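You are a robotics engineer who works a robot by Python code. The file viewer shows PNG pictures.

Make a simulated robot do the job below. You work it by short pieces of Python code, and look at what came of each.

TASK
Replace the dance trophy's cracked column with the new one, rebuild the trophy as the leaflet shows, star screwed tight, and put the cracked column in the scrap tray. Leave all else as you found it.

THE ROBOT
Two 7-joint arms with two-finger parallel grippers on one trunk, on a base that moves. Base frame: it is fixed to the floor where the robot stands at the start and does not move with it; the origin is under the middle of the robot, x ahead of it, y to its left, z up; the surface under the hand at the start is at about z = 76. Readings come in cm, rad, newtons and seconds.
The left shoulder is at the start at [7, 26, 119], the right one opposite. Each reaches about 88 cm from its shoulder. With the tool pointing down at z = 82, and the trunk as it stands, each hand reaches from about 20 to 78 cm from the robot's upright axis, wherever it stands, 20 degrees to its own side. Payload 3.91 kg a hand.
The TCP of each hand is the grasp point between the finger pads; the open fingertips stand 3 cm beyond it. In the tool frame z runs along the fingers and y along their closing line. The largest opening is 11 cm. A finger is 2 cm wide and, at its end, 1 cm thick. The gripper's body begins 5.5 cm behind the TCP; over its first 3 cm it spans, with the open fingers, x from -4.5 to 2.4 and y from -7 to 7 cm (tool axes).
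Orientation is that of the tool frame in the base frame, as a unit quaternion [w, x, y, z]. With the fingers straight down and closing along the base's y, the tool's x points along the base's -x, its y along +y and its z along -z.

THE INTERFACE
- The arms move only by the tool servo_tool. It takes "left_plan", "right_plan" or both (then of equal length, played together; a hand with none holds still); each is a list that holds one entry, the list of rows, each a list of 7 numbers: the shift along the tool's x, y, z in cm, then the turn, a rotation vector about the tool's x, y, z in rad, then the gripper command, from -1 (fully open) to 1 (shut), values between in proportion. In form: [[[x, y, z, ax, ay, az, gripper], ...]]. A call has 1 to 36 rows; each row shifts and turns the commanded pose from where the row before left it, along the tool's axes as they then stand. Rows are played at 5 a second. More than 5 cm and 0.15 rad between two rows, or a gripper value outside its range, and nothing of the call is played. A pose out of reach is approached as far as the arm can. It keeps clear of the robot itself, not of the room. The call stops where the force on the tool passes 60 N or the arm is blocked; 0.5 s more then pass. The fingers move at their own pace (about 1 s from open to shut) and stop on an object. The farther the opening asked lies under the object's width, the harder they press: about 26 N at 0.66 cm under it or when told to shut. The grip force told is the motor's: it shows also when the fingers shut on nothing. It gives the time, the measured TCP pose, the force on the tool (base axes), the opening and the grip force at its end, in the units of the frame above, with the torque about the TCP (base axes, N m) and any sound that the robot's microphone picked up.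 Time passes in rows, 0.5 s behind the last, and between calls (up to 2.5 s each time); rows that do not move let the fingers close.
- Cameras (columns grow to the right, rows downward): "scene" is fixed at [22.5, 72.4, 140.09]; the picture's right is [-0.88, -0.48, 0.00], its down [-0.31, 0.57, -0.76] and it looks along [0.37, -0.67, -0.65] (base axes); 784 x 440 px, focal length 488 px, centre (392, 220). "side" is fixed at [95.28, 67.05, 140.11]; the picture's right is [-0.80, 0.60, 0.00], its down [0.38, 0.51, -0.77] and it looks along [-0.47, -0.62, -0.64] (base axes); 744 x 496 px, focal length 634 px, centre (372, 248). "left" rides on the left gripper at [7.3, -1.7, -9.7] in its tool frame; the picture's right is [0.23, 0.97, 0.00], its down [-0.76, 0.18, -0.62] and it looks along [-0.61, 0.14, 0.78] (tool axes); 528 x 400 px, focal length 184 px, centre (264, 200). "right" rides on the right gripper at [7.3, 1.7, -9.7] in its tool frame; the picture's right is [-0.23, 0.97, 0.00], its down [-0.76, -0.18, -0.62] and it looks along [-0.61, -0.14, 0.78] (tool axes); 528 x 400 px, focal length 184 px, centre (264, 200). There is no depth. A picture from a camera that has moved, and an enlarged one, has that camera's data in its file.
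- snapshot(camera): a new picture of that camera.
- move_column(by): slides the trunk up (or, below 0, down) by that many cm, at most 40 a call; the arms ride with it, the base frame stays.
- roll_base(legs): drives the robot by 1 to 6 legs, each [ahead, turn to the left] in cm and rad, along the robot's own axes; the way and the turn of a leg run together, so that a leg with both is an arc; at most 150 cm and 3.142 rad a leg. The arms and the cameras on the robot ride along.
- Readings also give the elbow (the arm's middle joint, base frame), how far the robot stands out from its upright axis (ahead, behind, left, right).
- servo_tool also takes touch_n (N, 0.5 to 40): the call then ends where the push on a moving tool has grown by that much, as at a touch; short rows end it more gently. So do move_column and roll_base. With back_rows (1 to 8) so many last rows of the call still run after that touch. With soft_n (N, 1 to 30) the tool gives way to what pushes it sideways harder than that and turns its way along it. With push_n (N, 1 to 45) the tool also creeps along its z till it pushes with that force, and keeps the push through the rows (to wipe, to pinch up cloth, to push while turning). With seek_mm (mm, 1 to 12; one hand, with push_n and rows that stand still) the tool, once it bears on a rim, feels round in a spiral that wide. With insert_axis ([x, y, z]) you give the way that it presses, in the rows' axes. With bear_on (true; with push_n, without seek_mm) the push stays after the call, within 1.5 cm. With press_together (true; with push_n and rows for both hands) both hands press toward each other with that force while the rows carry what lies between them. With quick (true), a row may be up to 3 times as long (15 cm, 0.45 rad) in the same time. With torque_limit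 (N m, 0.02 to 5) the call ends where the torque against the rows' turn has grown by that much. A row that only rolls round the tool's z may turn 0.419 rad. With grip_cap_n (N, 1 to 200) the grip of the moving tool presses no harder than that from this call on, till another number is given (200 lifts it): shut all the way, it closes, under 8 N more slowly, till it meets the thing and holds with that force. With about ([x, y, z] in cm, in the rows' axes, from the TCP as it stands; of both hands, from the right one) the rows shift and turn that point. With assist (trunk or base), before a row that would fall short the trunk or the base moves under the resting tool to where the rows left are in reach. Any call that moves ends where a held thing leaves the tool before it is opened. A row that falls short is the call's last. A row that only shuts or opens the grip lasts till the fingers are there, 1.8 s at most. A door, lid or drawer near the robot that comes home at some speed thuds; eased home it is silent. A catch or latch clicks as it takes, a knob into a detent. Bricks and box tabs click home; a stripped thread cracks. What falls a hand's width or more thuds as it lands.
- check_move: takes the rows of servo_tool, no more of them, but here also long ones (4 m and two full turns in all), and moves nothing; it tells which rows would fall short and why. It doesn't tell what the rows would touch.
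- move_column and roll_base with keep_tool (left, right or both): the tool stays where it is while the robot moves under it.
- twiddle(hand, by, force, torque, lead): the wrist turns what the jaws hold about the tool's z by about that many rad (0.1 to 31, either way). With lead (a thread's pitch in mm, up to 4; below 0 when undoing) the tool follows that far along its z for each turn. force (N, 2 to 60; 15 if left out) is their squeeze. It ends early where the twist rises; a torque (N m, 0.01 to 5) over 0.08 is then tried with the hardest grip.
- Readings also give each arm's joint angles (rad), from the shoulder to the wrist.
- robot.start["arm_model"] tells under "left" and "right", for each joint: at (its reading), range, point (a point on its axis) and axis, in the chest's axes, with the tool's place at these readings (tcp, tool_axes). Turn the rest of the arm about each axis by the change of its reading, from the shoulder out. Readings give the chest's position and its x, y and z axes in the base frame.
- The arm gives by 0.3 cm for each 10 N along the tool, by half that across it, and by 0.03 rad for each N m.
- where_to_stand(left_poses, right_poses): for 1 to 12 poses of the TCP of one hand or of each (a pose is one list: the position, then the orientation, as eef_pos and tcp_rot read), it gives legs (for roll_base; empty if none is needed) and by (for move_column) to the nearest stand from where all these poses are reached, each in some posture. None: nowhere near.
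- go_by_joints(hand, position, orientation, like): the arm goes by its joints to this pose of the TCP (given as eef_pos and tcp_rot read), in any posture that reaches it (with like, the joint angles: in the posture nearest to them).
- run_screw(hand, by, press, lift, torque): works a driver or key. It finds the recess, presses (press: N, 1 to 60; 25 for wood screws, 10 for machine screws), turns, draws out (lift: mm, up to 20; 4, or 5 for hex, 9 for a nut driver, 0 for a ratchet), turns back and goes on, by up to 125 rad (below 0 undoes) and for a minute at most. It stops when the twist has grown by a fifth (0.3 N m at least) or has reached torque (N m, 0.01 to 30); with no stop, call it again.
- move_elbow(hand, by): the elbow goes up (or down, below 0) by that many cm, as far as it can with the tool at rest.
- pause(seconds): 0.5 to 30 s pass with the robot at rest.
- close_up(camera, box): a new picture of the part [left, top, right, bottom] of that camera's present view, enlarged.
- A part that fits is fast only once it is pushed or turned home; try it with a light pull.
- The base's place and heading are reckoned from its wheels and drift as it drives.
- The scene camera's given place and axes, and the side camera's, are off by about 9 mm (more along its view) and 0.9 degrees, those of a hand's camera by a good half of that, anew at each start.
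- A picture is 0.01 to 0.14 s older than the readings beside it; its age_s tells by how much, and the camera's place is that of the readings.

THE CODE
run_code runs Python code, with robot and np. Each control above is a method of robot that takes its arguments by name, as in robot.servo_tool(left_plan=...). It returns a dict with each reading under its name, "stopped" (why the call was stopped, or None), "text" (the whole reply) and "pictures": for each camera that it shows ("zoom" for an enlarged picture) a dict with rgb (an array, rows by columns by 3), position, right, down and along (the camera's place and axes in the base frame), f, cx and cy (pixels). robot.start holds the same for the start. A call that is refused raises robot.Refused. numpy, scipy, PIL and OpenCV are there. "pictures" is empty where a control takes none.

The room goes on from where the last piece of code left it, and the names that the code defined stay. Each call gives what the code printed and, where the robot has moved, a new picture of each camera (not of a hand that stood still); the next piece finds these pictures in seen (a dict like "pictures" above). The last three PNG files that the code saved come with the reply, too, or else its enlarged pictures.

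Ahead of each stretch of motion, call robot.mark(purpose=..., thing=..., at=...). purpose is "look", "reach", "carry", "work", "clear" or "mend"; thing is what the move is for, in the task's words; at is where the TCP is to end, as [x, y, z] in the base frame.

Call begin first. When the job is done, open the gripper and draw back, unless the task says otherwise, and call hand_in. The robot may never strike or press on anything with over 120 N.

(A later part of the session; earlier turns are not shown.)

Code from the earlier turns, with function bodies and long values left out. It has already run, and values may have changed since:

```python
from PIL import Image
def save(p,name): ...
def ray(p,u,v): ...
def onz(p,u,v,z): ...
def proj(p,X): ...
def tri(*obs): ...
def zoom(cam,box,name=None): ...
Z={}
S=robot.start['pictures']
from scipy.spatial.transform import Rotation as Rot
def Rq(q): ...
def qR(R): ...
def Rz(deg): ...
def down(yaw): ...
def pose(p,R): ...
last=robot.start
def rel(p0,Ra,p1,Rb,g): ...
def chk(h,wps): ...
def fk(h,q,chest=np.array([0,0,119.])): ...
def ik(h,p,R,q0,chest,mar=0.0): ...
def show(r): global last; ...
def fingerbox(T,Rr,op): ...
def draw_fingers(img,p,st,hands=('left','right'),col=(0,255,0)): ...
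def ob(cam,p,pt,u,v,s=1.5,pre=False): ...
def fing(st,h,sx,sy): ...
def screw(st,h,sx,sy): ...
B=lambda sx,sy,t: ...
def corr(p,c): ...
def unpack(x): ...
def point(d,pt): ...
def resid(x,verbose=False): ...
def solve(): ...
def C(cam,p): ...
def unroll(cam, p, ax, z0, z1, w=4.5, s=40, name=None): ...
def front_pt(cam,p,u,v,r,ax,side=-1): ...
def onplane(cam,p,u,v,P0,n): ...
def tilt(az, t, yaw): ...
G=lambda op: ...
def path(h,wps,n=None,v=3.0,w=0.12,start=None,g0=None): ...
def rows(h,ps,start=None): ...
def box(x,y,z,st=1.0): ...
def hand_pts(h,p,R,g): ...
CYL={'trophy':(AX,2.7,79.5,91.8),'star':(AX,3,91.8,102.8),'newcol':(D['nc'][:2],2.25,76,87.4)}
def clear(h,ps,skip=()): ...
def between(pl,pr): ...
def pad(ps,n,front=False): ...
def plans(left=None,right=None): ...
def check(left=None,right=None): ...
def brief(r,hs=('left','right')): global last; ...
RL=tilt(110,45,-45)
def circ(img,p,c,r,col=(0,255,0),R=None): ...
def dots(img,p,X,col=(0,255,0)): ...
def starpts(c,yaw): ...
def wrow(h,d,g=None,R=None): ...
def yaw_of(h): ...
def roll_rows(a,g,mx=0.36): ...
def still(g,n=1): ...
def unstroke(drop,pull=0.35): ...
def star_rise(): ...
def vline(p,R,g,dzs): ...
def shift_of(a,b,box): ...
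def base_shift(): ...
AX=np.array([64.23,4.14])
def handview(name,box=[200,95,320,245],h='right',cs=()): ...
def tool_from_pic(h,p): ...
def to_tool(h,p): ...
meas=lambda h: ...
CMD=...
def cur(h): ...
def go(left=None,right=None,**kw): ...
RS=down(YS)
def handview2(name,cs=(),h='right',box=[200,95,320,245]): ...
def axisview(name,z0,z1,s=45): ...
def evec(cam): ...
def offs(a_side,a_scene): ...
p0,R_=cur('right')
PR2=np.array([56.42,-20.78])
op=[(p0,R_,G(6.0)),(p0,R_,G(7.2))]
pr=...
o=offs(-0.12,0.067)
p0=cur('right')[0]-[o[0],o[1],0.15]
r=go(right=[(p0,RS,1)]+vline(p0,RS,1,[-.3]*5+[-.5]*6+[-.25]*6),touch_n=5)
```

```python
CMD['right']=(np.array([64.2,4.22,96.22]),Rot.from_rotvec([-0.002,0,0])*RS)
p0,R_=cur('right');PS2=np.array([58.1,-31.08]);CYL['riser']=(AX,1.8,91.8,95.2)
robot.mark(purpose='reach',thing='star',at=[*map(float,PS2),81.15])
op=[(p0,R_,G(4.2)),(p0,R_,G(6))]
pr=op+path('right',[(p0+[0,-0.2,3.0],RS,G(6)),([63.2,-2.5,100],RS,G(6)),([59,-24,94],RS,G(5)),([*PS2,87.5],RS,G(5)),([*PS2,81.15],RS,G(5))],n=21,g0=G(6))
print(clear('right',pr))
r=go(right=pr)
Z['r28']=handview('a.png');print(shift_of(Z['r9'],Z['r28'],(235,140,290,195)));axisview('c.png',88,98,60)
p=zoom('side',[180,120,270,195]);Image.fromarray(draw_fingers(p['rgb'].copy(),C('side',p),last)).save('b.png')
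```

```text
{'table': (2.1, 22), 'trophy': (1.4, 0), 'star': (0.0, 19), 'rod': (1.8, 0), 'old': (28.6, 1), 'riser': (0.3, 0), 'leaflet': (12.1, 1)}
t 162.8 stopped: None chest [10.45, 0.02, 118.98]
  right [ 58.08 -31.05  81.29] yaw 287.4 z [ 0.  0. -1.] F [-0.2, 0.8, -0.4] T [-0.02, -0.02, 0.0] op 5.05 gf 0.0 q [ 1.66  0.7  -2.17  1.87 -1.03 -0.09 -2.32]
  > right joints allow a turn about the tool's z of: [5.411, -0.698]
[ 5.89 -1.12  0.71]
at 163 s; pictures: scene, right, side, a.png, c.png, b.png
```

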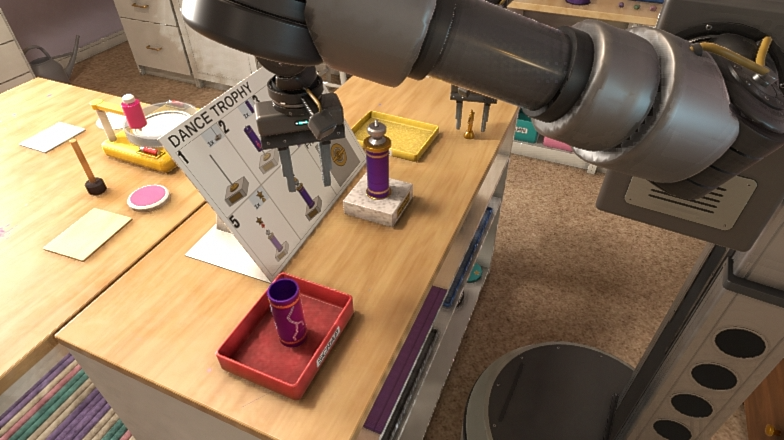

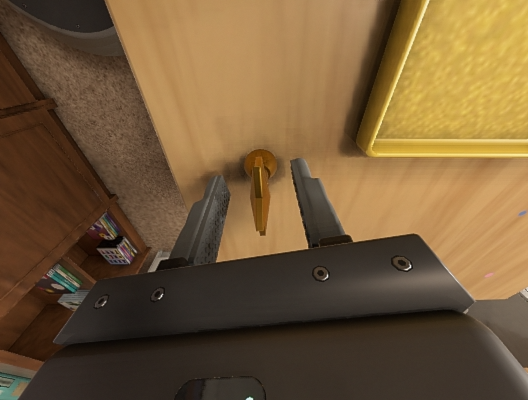

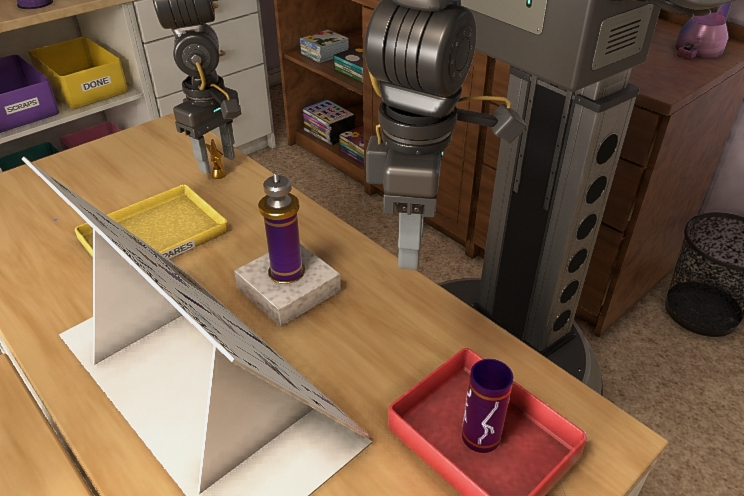

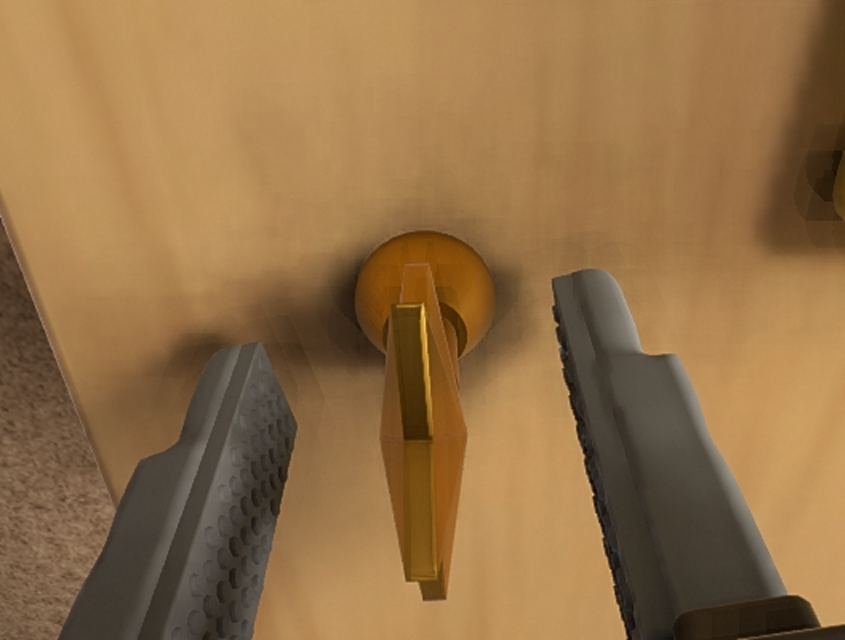

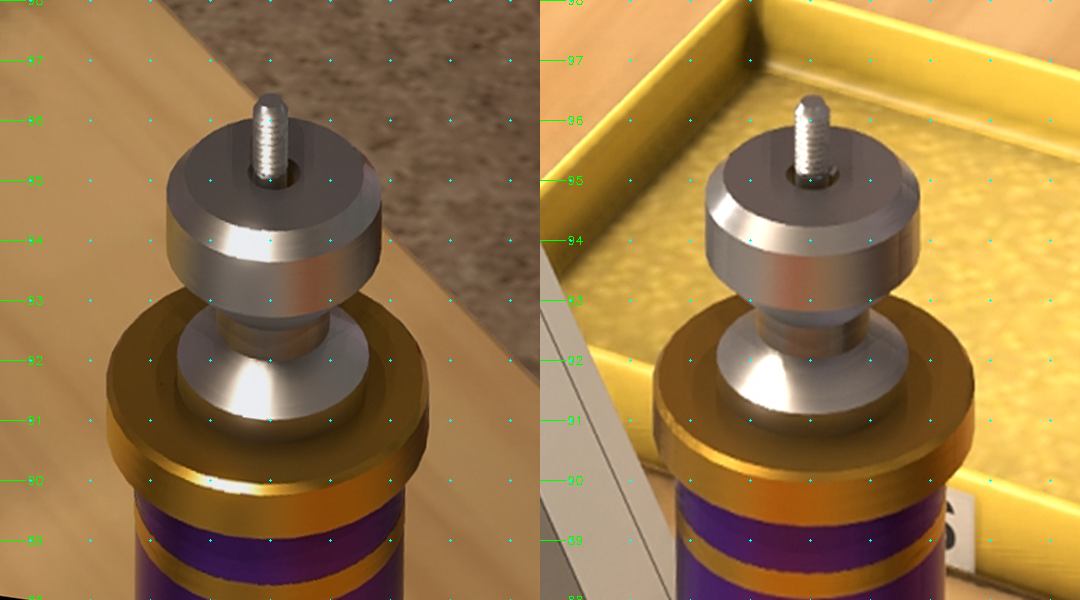

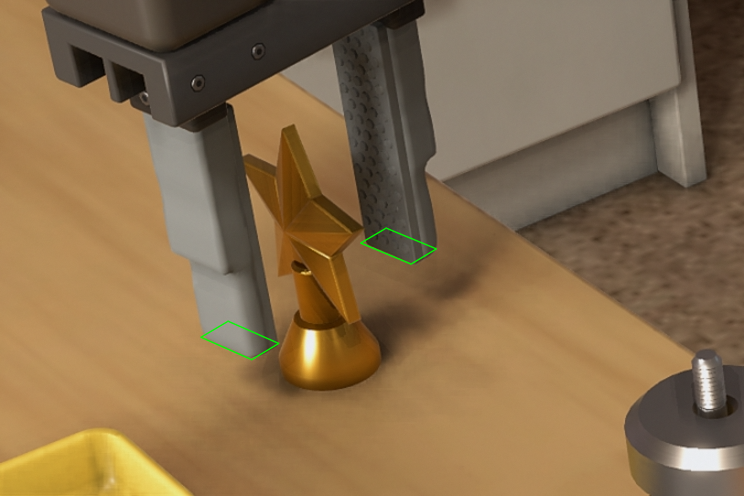

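```python
p0=cur('right')[0]+RS.apply([0.03,0.19,0.05])
r=go(right=[(p0,RS,g) for g in (G(3.2),G(2.0),G(1.5),1,1)])
Z['r29']=handview('c.png');print(shift_of(Z['r9'],Z['r29'],(235,140,290,195)))
del CYL['star']
if 1.1<r['right_opening']<1.6:
    robot.mark(purpose='carry',thing='star (onto the rod)',at=[*map(float,AX),100.8])
    pr=path('right',[(p0+[0,0,4],RS,1),([59.3,-24,96],RS,1),([63,-3,104],RS,1),([64.2,3.6,103.6],RS,1),([64.2,4.2,102.2],RS,1)],n=23)
    pr+= [pr[-1]]
    r=go(right=pr)
axisview('a.png',92,103,60);Z['r30']=handview('b.png')
```

```text
t 164.0 stopped: None chest [10.45, 0.01, 118.97]
  right [ 58.07 -30.91  81.07] yaw 287.4 z [ 0.  0. -1.] F [-0.2, -0.4, -0.8] T [0.0, 0.01, 0.01] op 1.34 gf 26.2 q [ 1.66  0.7  -2.17  1.87 -1.03 -0.08 -2.32]
  > right joints allow a turn about the tool's z of: [5.411, -0.698]
[0.99 4.86 0.89]
t 169.0 stopped: None chest [10.47, 0.04, 119.0]
  right [ 64.13   4.41 102.16] yaw 287.4 z [-0.001 -0.002 -1.   ] F [0.3, 0.4, -0.8] T [0.01, -0.01, 0.0] op 1.34 gf 26.3 q [ 2.   -0.18 -1.98  1.28 -1.22  0.54 -1.97]
  > right joints allow a turn about the tool's z of: [5.061, -1.396]
at 169 s; pictures: scene, right, side, c.png, a.png, b.png
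```

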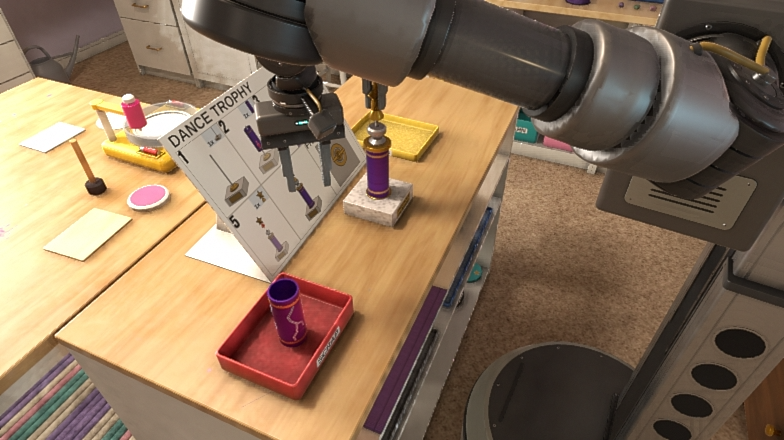

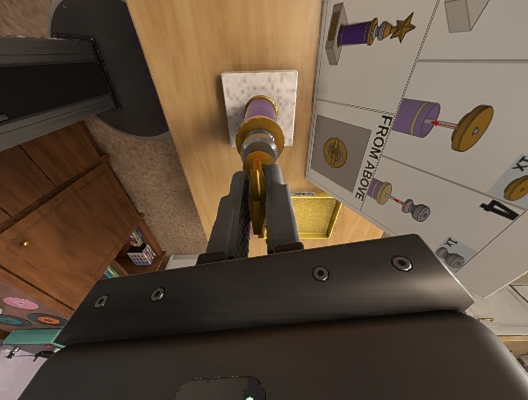

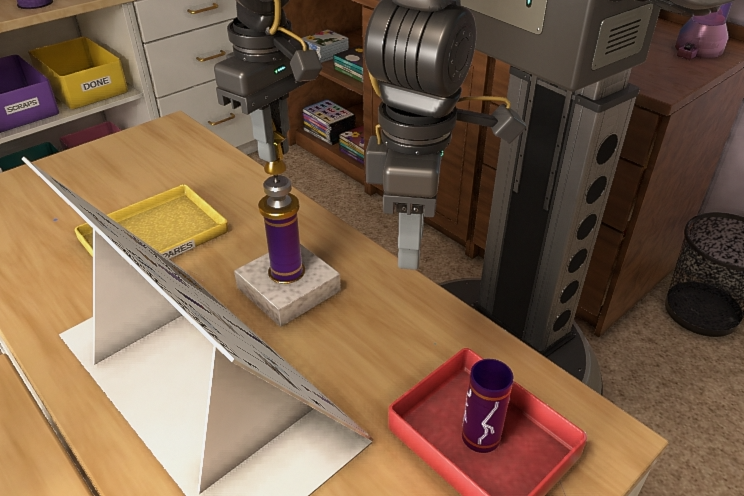

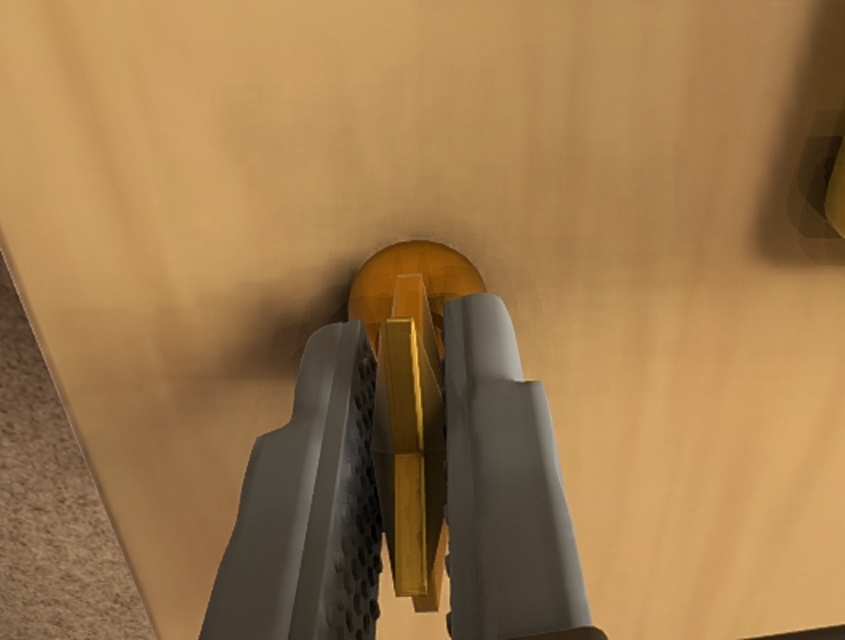

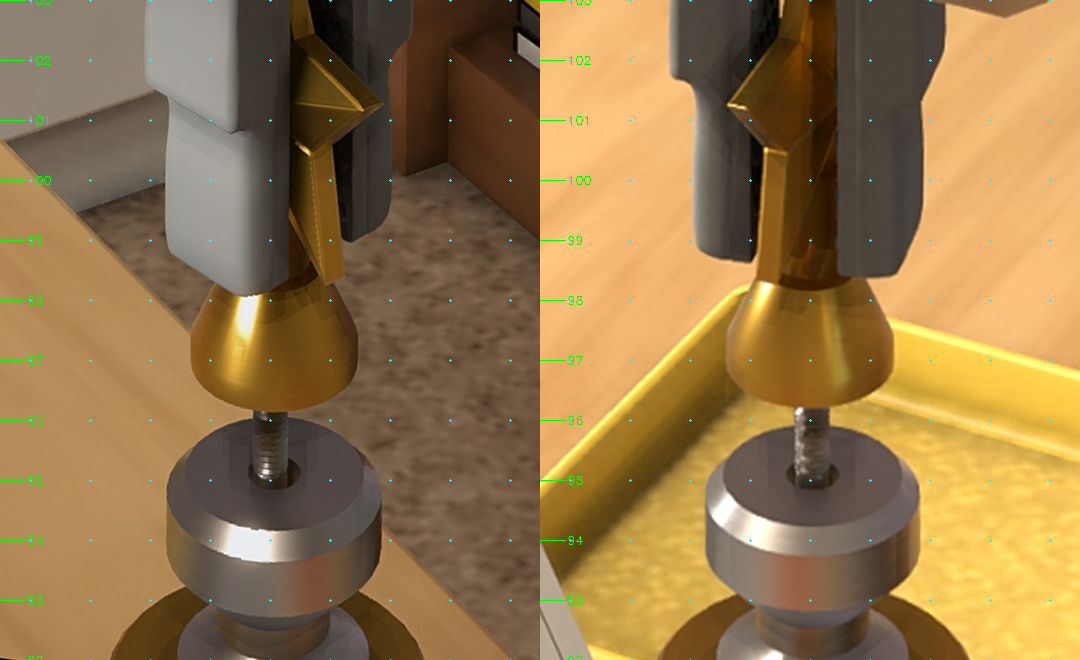

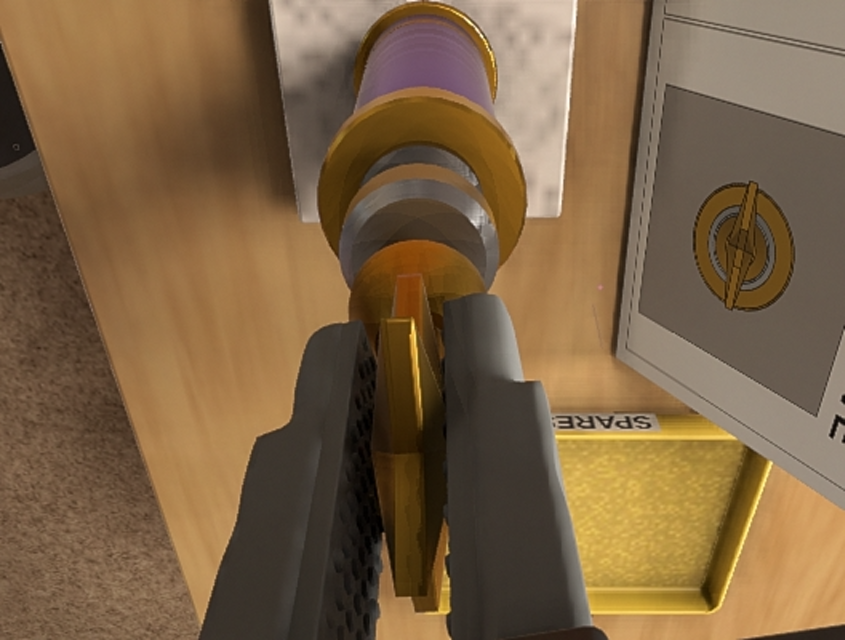

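```python
o=offs(0.067,-0.033);print(o);p0=cur('right')[0]-[o[0],o[1],0.15]
r=go(right=[(p0,RS,1)]+vline(p0,RS,1,[-.2]*10),touch_n=3)
axisview('a.png',92,103,60);Z['r31']=handview('b.png')
```

```text
[-0.023  0.103]
t 171.4 stopped: stopped in row 9 (right hand): the force on the tool changed by as much as was asked; the commanded pose now lies on the row's line, as far along as the tool got chest [10.49, -0.0, 118.9]
  right [ 64.2    4.25 100.65] yaw 287.4 z [ 0.  0. -1.] F [0.6, 2.3, 0.7] T [0.02, 0.01, 0.04] op 1.34 gf 25.9 q [ 1.97 -0.18 -1.98  1.3  -1.21  0.51 -1.96]
  > right joints allow a turn about the tool's z of: [5.061, -1.396]
  > stopped in row 9 (right hand): the force on the tool changed by as much as was asked; the commanded pose now lies on the row's line, as far along as the tool got
at 171 s; pictures: scene, right, side, a.png, b.png
```

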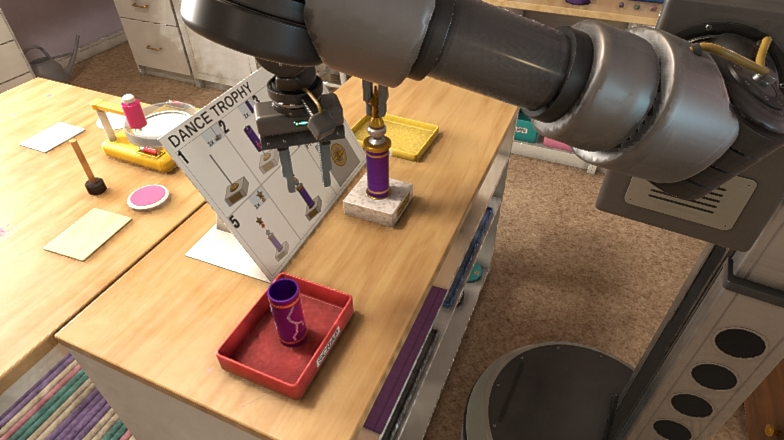

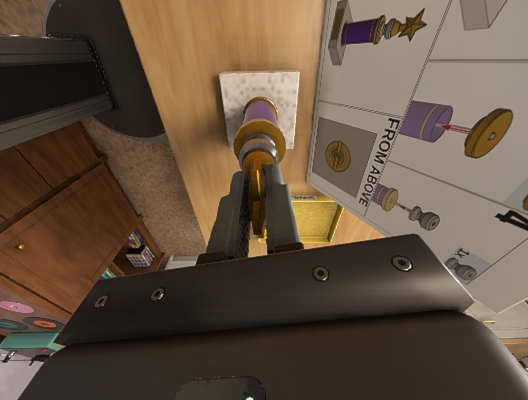

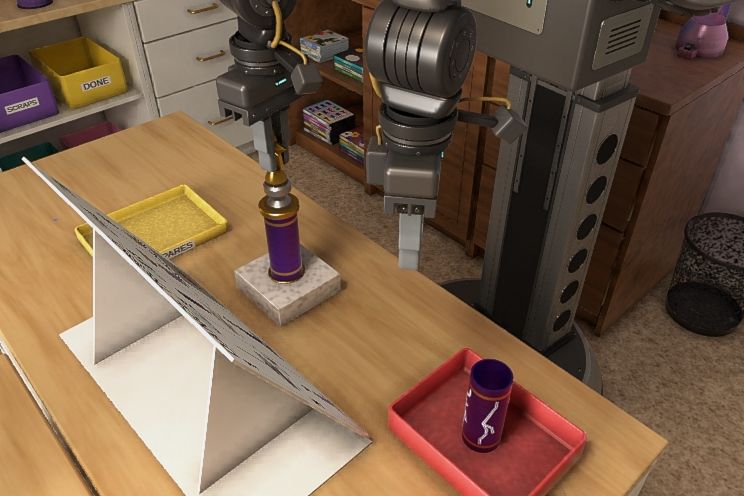

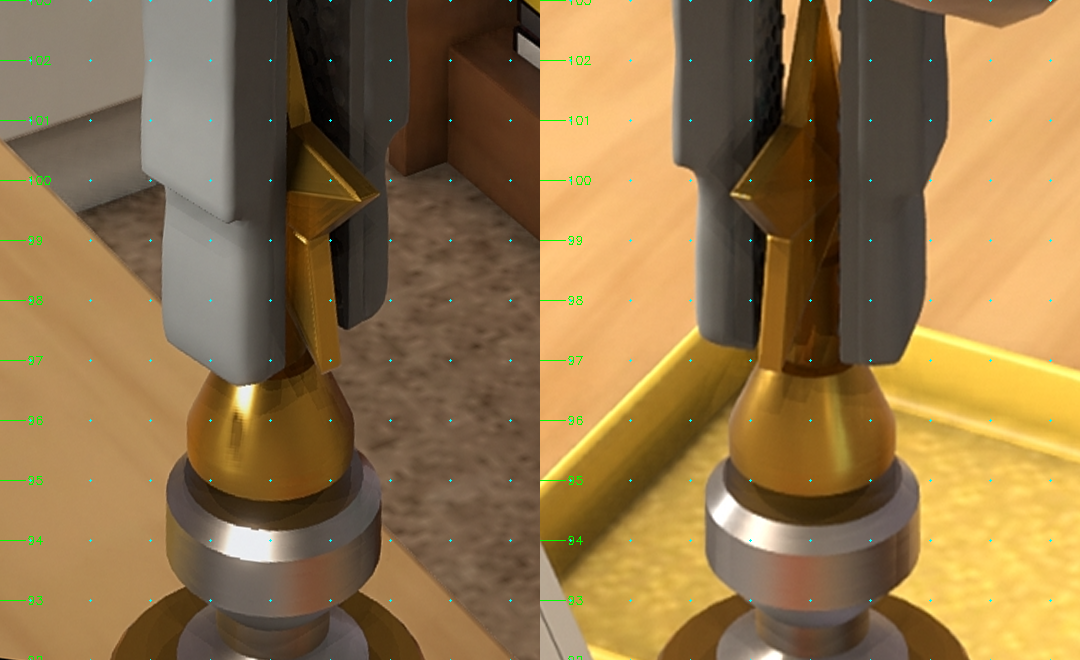

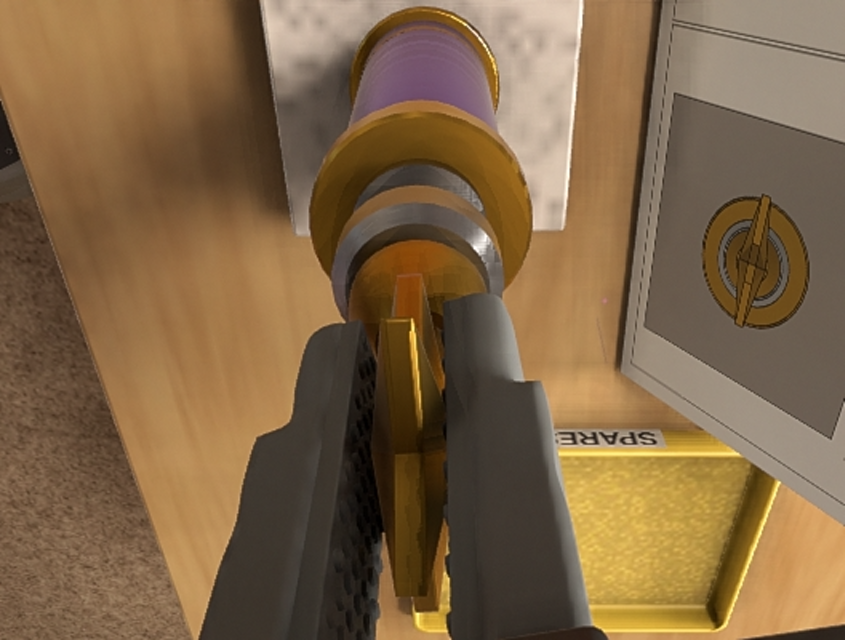

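```python
CYL['star']=(AX,3,95,103.3)
CMD['left']=(np.array([61.75,28.03,101.05]),down(-45))
TL2=np.array([59.92,9.25,82.62])
pl=path('left',[(TL2+[-0.5,4.5,7],tilt(110,42,-45),1),(TL2+[0,0,1.0],RL,1)],n=15)
print(clear('left',pl),between(pl,[(*cur('right'),1)]*len(pl)))
robot.mark(purpose='reach',thing='trophy base (to hold it steady)',at=[float(x) for x in TL2])
r=go(left=pl)
d=TL2-meas('left')[0];print(d)
robot.mark(purpose='work',thing='trophy base (hold it steady)',at=[float(x) for x in TL2])
r=robot.servo_tool(left_plan=[[wrow('left',[d[0]/3,d[1]/3,-0.25])]*3+[wrow('left',[0,0,-0.25])]*4+[wrow('left',[0,0,-0.22])]*3],touch_n=3,back_rows=3);brief(r,['left','right']);CMD['left']=meas('left')
zoom('side',[215,85,365,330],'a.png');base_shift()
```

```text
{'table': (4.5, 14), 'trophy': (1.2, 14), 'rod': (3.6, 14), 'old': (11.6, 14), 'riser': (5.3, 14), 'star': (4.2, 14), 'leaflet': (10.3, 14)} 2.206385205912146
t 175.0 stopped: None chest [10.43, -0.07, 118.92]
  left [60.03  9.32 83.5 ] yaw 323.1 z [ 0.243 -0.662 -0.709] F [-0.1, -0.3, 0.4] T [0.02, -0.01, 0.02] op 0.0 gf 20.3 q [ 1.35  0.69 -1.89  1.95 -0.38 -0.23  1.77]
  > left joints allow a turn about the tool's z of: [4.887, -1.222]
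[-0.11 -0.07 -0.88]
t 177.3 stopped: None chest [10.44, 0.1, 118.87]
  left [59.85  9.29 82.65] yaw 323.1 z [ 0.25  -0.666 -0.703] F [-1.1, 3.0, 13.4] T [-0.11, -0.06, -0.01] op 0.0 gf 20.0 q [ 1.32  0.69 -1.89  1.93 -0.36 -0.24  1.74]
  right [ 64.18   4.25 100.64] yaw 287.4 z [ 0.    -0.003 -1.   ] F [2.5, 3.3, -0.3] T [0.0, 0.02, 0.01] op 1.34 gf 25.8 q [ 1.97 -0.18 -1.98  1.3  -1.21  0.51 -1.96]
  > left joints allow a turn about the tool's z of: [4.887, -1.396]
  > a touch in row 5; it went on from row 8
scene [array([-27.99, -31.34,   0.19]), array([17.65, 16.96,  0.47]), array([61.73,  4.45,  0.38])]
side [array([-0.03, -0.93,  1.  ]), array([-1.  , -0.74,  0.99]), array([-18.  , -21.  ,   0.55])]
at 177 s; pictures: scene, left, side, a.png
```

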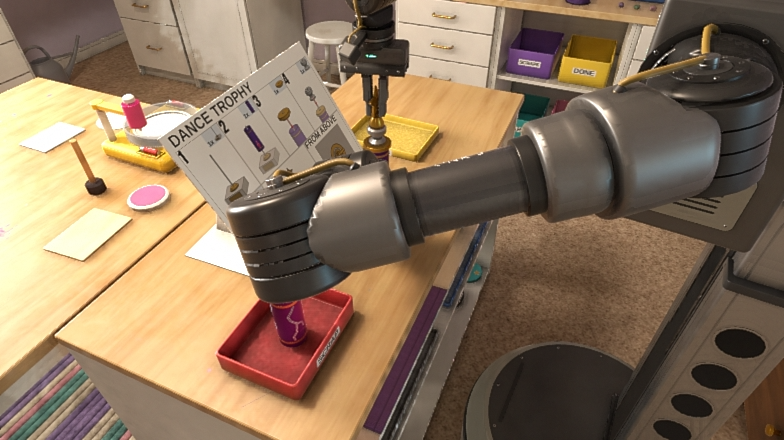

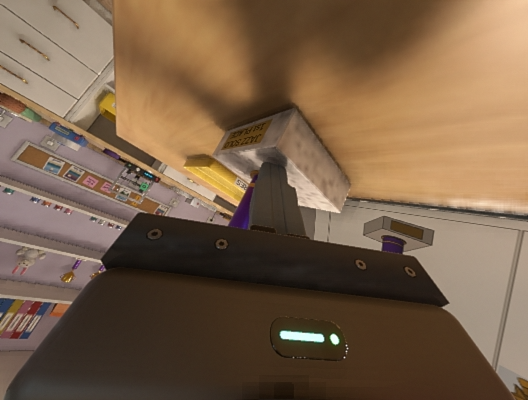

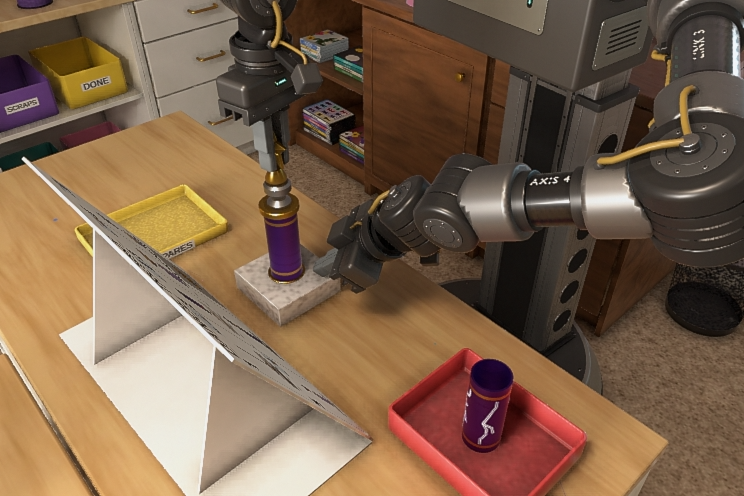

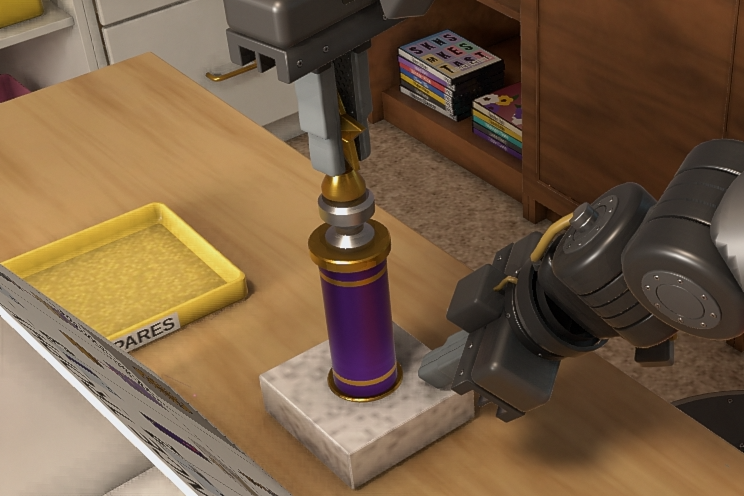

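```python
robot.mark(purpose='work',thing='star (screw it on, base held)',at=[*map(float,AX),100.2])
tot=np.radians(201);n=24
rw=[wrow('right',[0.03,0.04,-0.18])]+[[0,0,0.08/n,0,0,tot/n,1]]*n
r=robot.servo_tool(right_plan=[rw],about=[-0.12,0,0],torque_limit=0.2);brief(r,['right']);print('   left',r['left_wrist_force'])
axisview('a.png',92,103,60);Z['r32']=handview('b.png')
```

```text
t 182.7 stopped: None chest [10.41, -0.03, 119.05]
  right [ 64.16   4.01 100.67] yaw 86.1 z [ 0.003 -0.003 -1.   ] F [2.3, 2.7, 0.3] T [0.0, 0.03, 0.04] op 1.34 gf 25.8 q [ 1.95 -0.17 -1.95  1.28 -1.25  0.48  1.52]
  > right joints allow a turn about the tool's z of: [1.571, -3.142]
   left [-1.3, 1.3, 14.1]
at 183 s; pictures: scene, right, side, a.png, b.png
```

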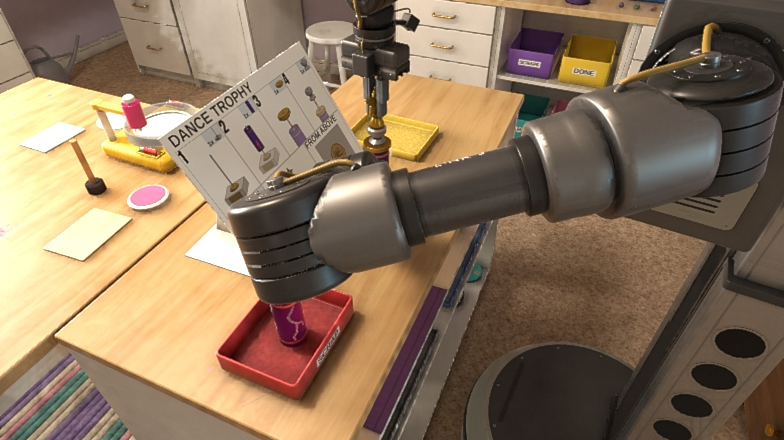

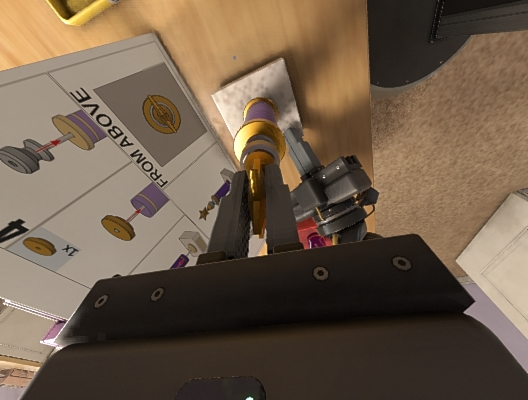

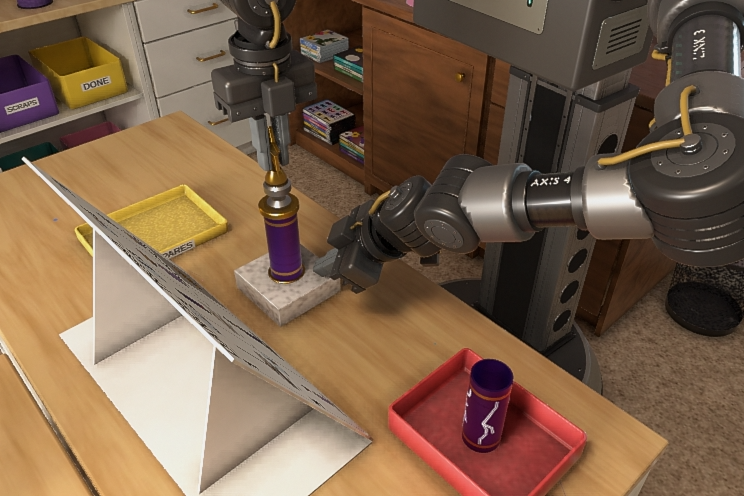

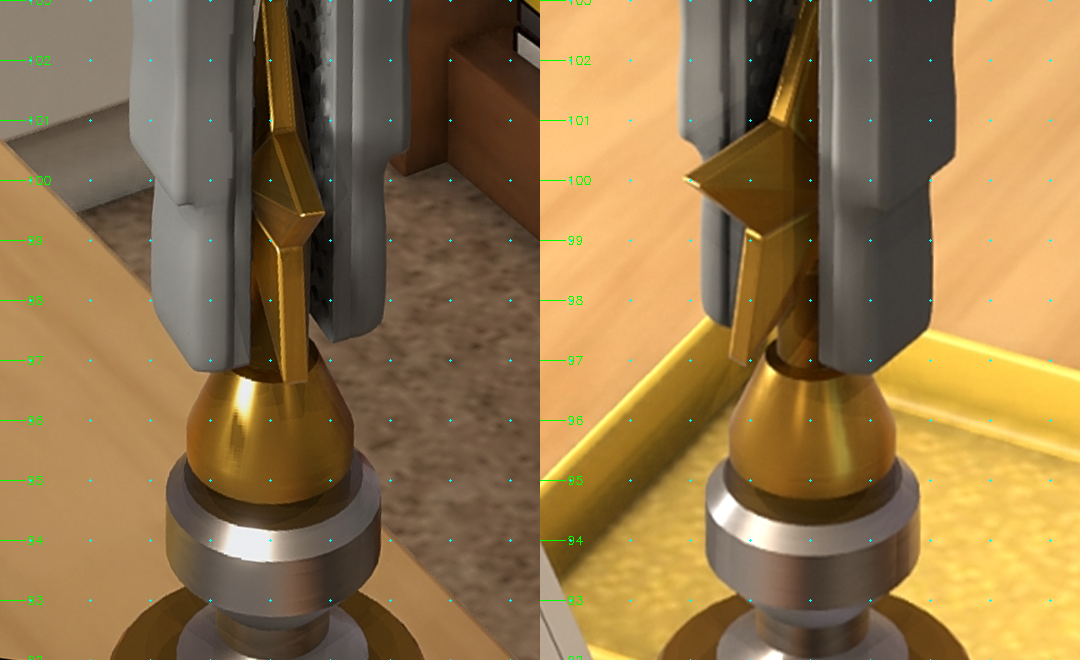

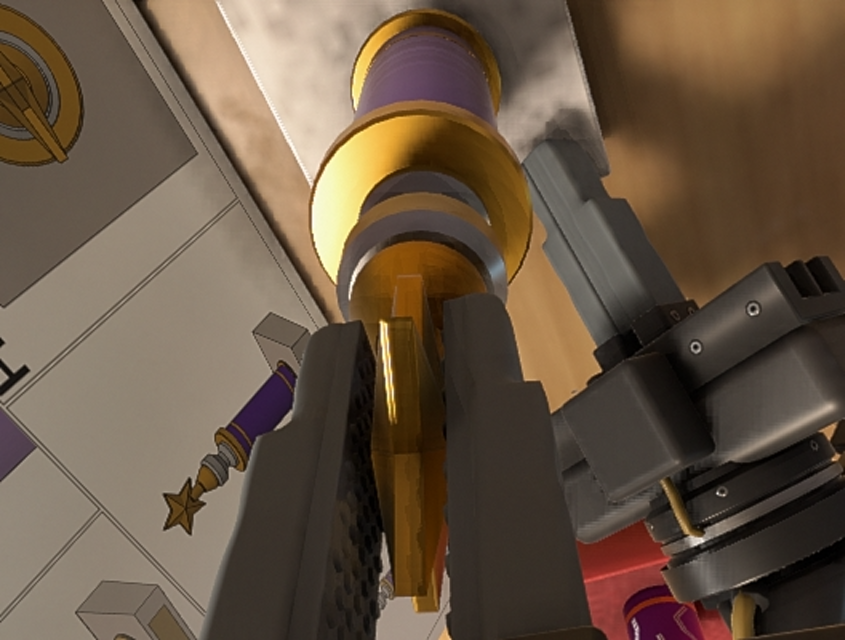

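```python
def cone_z():
    q=C('side',S['side']);p=zoom('side',[250,160,305,200]);im=unroll('side',p,AX,93.5,96,w=1,s=200).astype(float)
    col=im[:,215:260].mean(1);y=(col[:,0]-col[:,2]);g=np.convolve(y,np.r_[np.ones(8),-np.ones(8)],'same');g[:40]=0;g[-20:]=0
    return round(96-np.argmin(g)/200,3)
print('cone edge',cone_z())
def instroke(shift=(0,0,0.09),push=0.15,ang=np.pi,lim=0.2,mx=0.4):
    OP=G(7.2)
    rw=still(OP)+[wrow('right',shift,OP,meas('right')[1])]+roll_rows(-np.pi,OP,0.4)+still(OP)+still(1)+[[0,0,push,0,0,0,1]]+roll_rows(ang,1,mx)
    r=robot.servo_tool(right_plan=[rw],torque_limit=lim);brief(r,['right']);print('   left',r['left_wrist_force'],'cone edge',cone_z());return r
r=instroke((0.04,0.15,-0.05));hs=2
if not r['stopped']: r=instroke();hs+=1
axisview('a.png',92,103,60);Z['r33']=handview('b.png')
```

```text
cone edge 94.61
t 189.3 stopped: None chest [10.41, -0.03, 119.02]
  right [ 64.26   4.27 100.56] yaw 86.5 z [ 0.006 -0.003 -1.   ] F [0.7, 0.6, 0.7] T [0.01, 0.02, 0.03] op 1.33 gf 25.9 q [ 1.94 -0.17 -1.94  1.28 -1.25  0.47  1.52]
  > right joints allow a turn about the tool's z of: [1.571, -3.142]
   left [-1.2, 2.0, 14.4] cone edge 94.565
t 195.9 stopped: None chest [10.37, 0.17, 118.94]
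  right [ 64.26   4.26 100.55] yaw 86.4 z [ 0.006 -0.003 -1.   ] F [3.0, 1.1, 5.3] T [-0.01, 0.08, 0.02] op 1.33 gf 25.6 q [ 1.94 -0.17 -1.94  1.28 -1.26  0.46  1.52]
  > right joints allow a turn about the tool's z of: [1.571, -3.142]
   left [-0.6, 2.6, 15.5] cone edge 94.51
at 196 s; pictures: scene, side, a.png, b.png
```

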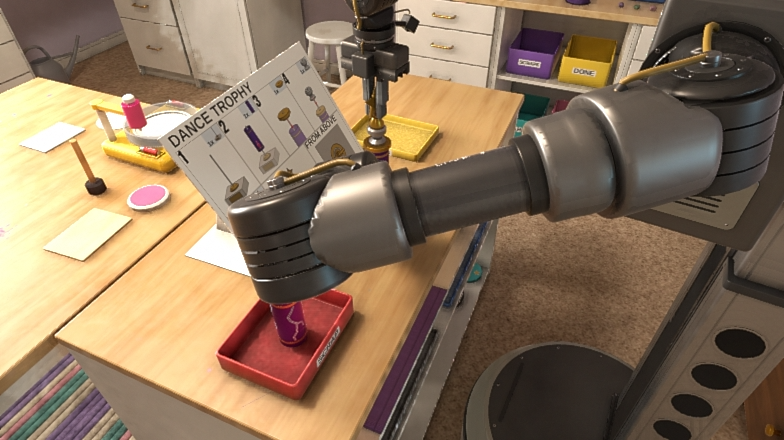

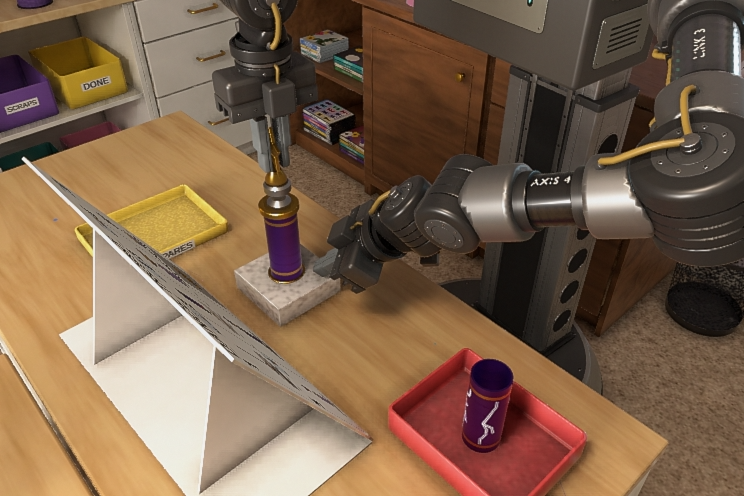

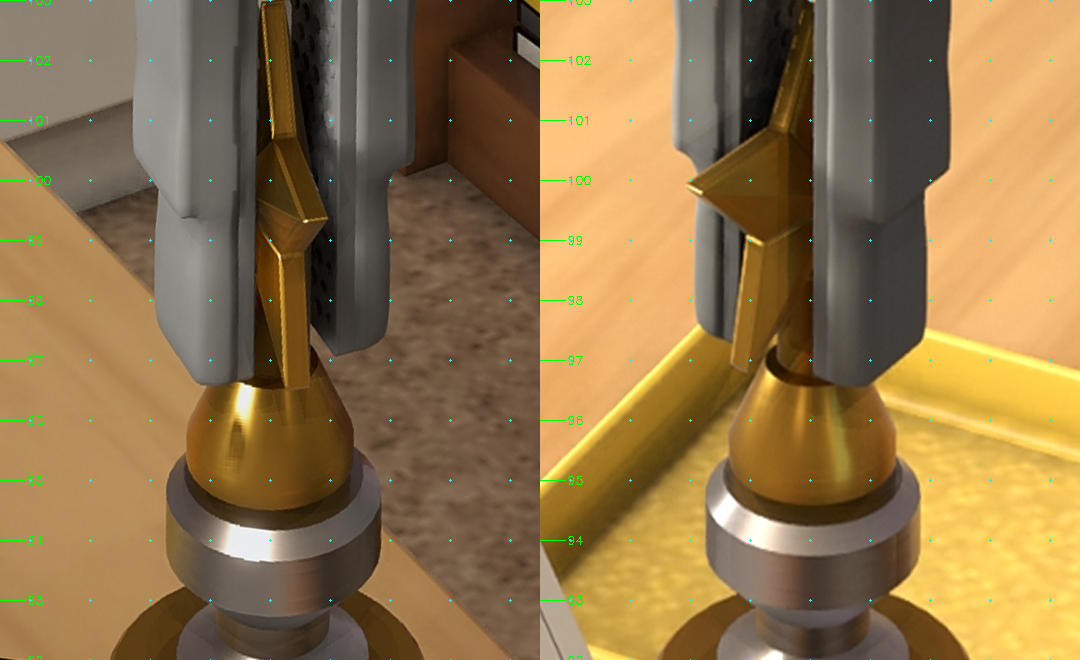

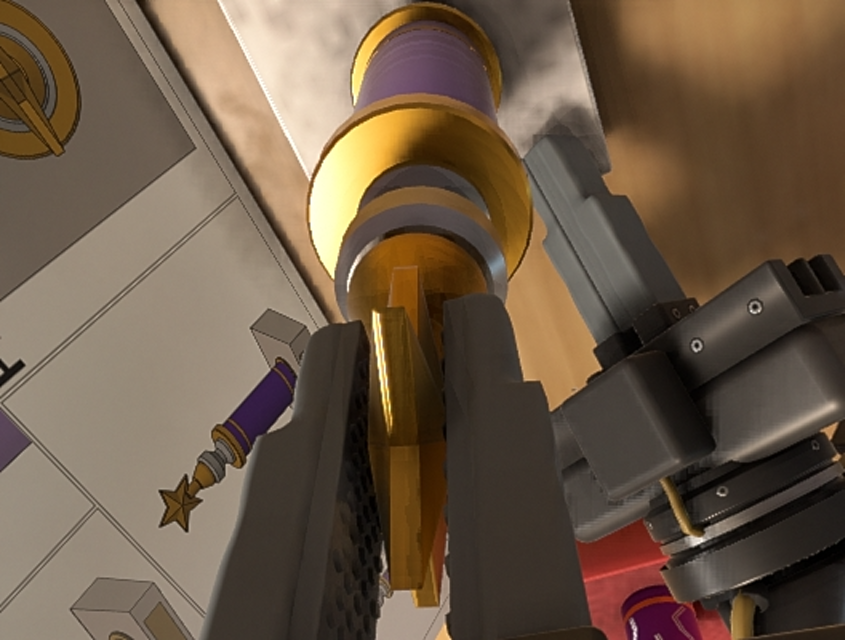

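```python
for i in range(4):
    r=instroke((0.02,-0.05,0.08) if i==0 else (0,0,0.05),push=0.1);hs+=1
    if r['stopped'] or abs(r['right_wrist_torque'][2])>0.1: break
print('half turns',hs)
axisview('a.png',92,103,60);Z['r34']=handview('b.png')
```

```text
t 202.8 stopped: None chest [10.3, 0.11, 119.2]
  right [ 64.22   4.26 100.27] yaw 86.2 z [ 0.001 -0.001 -1.   ] F [2.9, 2.3, 0.2] T [0.03, 0.07, 0.03] op 1.33 gf 26.3 q [ 1.93 -0.17 -1.94  1.27 -1.26  0.47  1.52]
  > right joints allow a turn about the tool's z of: [1.571, -3.142]
   left [-0.7, 0.8, 14.5] cone edge 94.465
t 209.3 stopped: None chest [10.37, 0.09, 118.92]
  right [ 64.21   4.23 100.32] yaw 86.0 z [ 0.006 -0.    -1.   ] F [2.8, 2.5, 4.3] T [-0.01, 0.11, 0.04] op 1.33 gf 25.7 q [ 1.94 -0.17 -1.94  1.28 -1.26  0.46  1.52]
  > right joints allow a turn about the tool's z of: [1.571, -3.142]
   left [-1.4, -0.4, 14.7] cone edge 94.415
t 216.3 stopped: None chest [10.39, 0.14, 118.74]
  right [ 64.22   4.26 100.24] yaw 86.3 z [ 0.006 -0.    -1.   ] F [2.3, 3.9, 0.6] T [-0.08, 0.08, 0.02] op 1.33 gf 25.5 q [ 1.95 -0.17 -1.96  1.28 -1.24  0.48  1.53]
  > right joints allow a turn about the tool's z of: [1.571, -3.142]
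   left [-1.1, 1.7, 14.4] cone edge 94.365
t 223.3 stopped: None chest [10.38, 0.08, 118.66]
  right [ 64.08   4.15 100.01] yaw 86.3 z [ 0.003 -0.003 -1.   ] F [2.4, 3.1, 0.1] T [0.06, 0.08, 0.04] op 1.31 gf 26.5 q [ 1.94 -0.17 -1.94  1.28 -1.26  0.47  1.52]
  > right joints allow a turn about the tool's z of: [1.571, -3.142]
   left [-1.1, 0.8, 13.5] cone edge 94.315
half turns 7
at 223 s; pictures: scene, right, side, a.png, b.png
```

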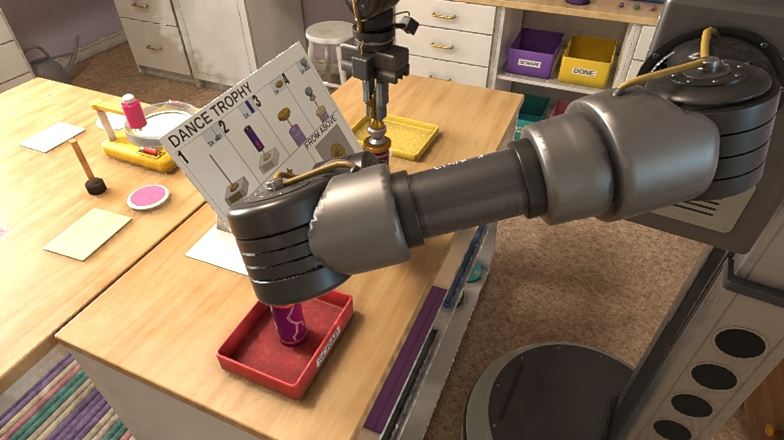

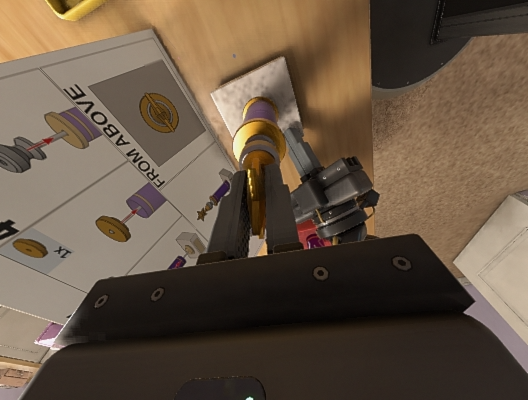

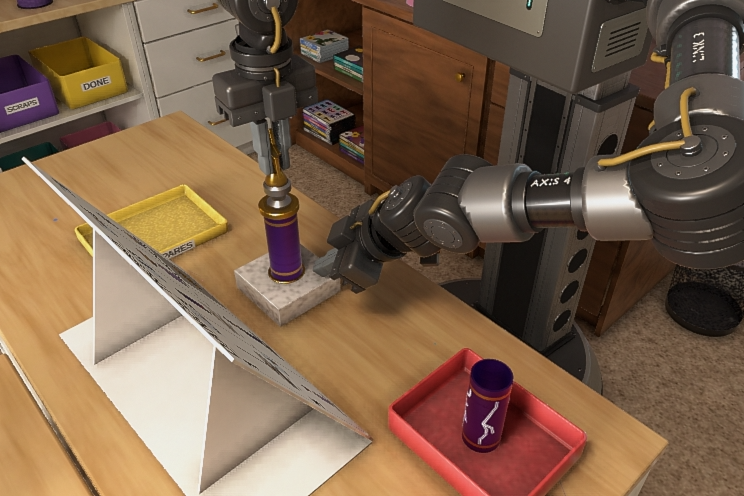

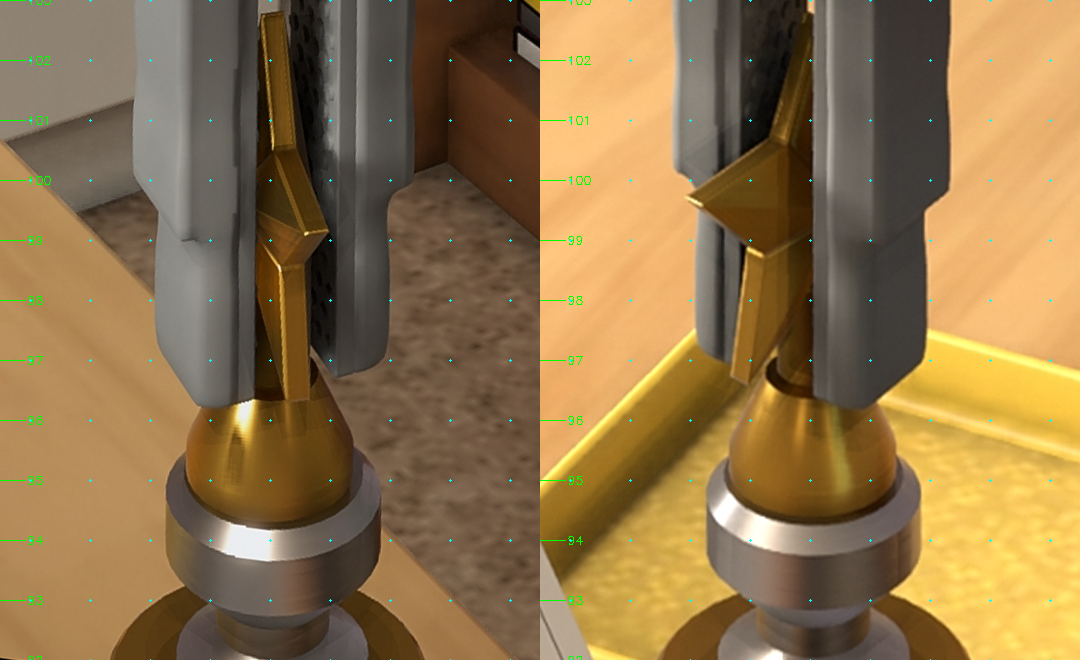

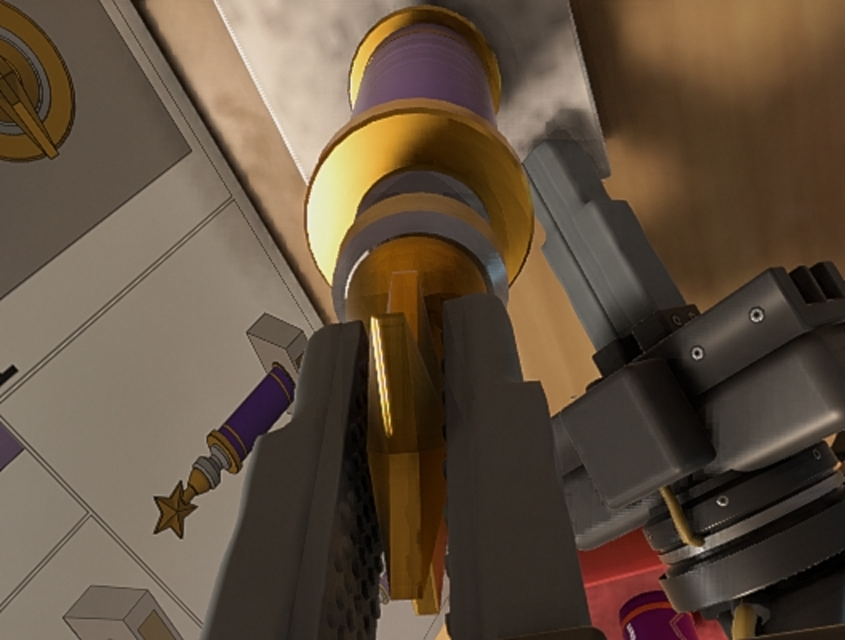

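```python
def cone_z_of(p):
    im=unroll('side',p,AX,93.5,96,w=1,s=200).astype(float)
    col=im[:,215:260].mean(1);y=(col[:,0]-col[:,2]);g=np.convolve(y,np.r_[np.ones(8),-np.ones(8)],'same');g[:40]=0;g[-20:]=0
    return round(96-np.argmin(g)/200,3)
print([cone_z_of(Z[k]) for k in ('si_top','si_mid','s3','s4','s5','s7')],cone_z())
now=zoom('side',[230,122,330,226])
Image.fromarray(np.concatenate([unroll('side',Z['si_top'],AX,91,103,w=3.5,s=70),unroll('side',now,AX,91,103,w=3.5,s=70)],1)).save('a.png')
```

```text
[np.float64(94.235), np.float64(94.235), np.float64(94.265), np.float64(94.36), np.float64(94.405), np.float64(94.51)] 94.32
at 223 s; pictures: a.png
```

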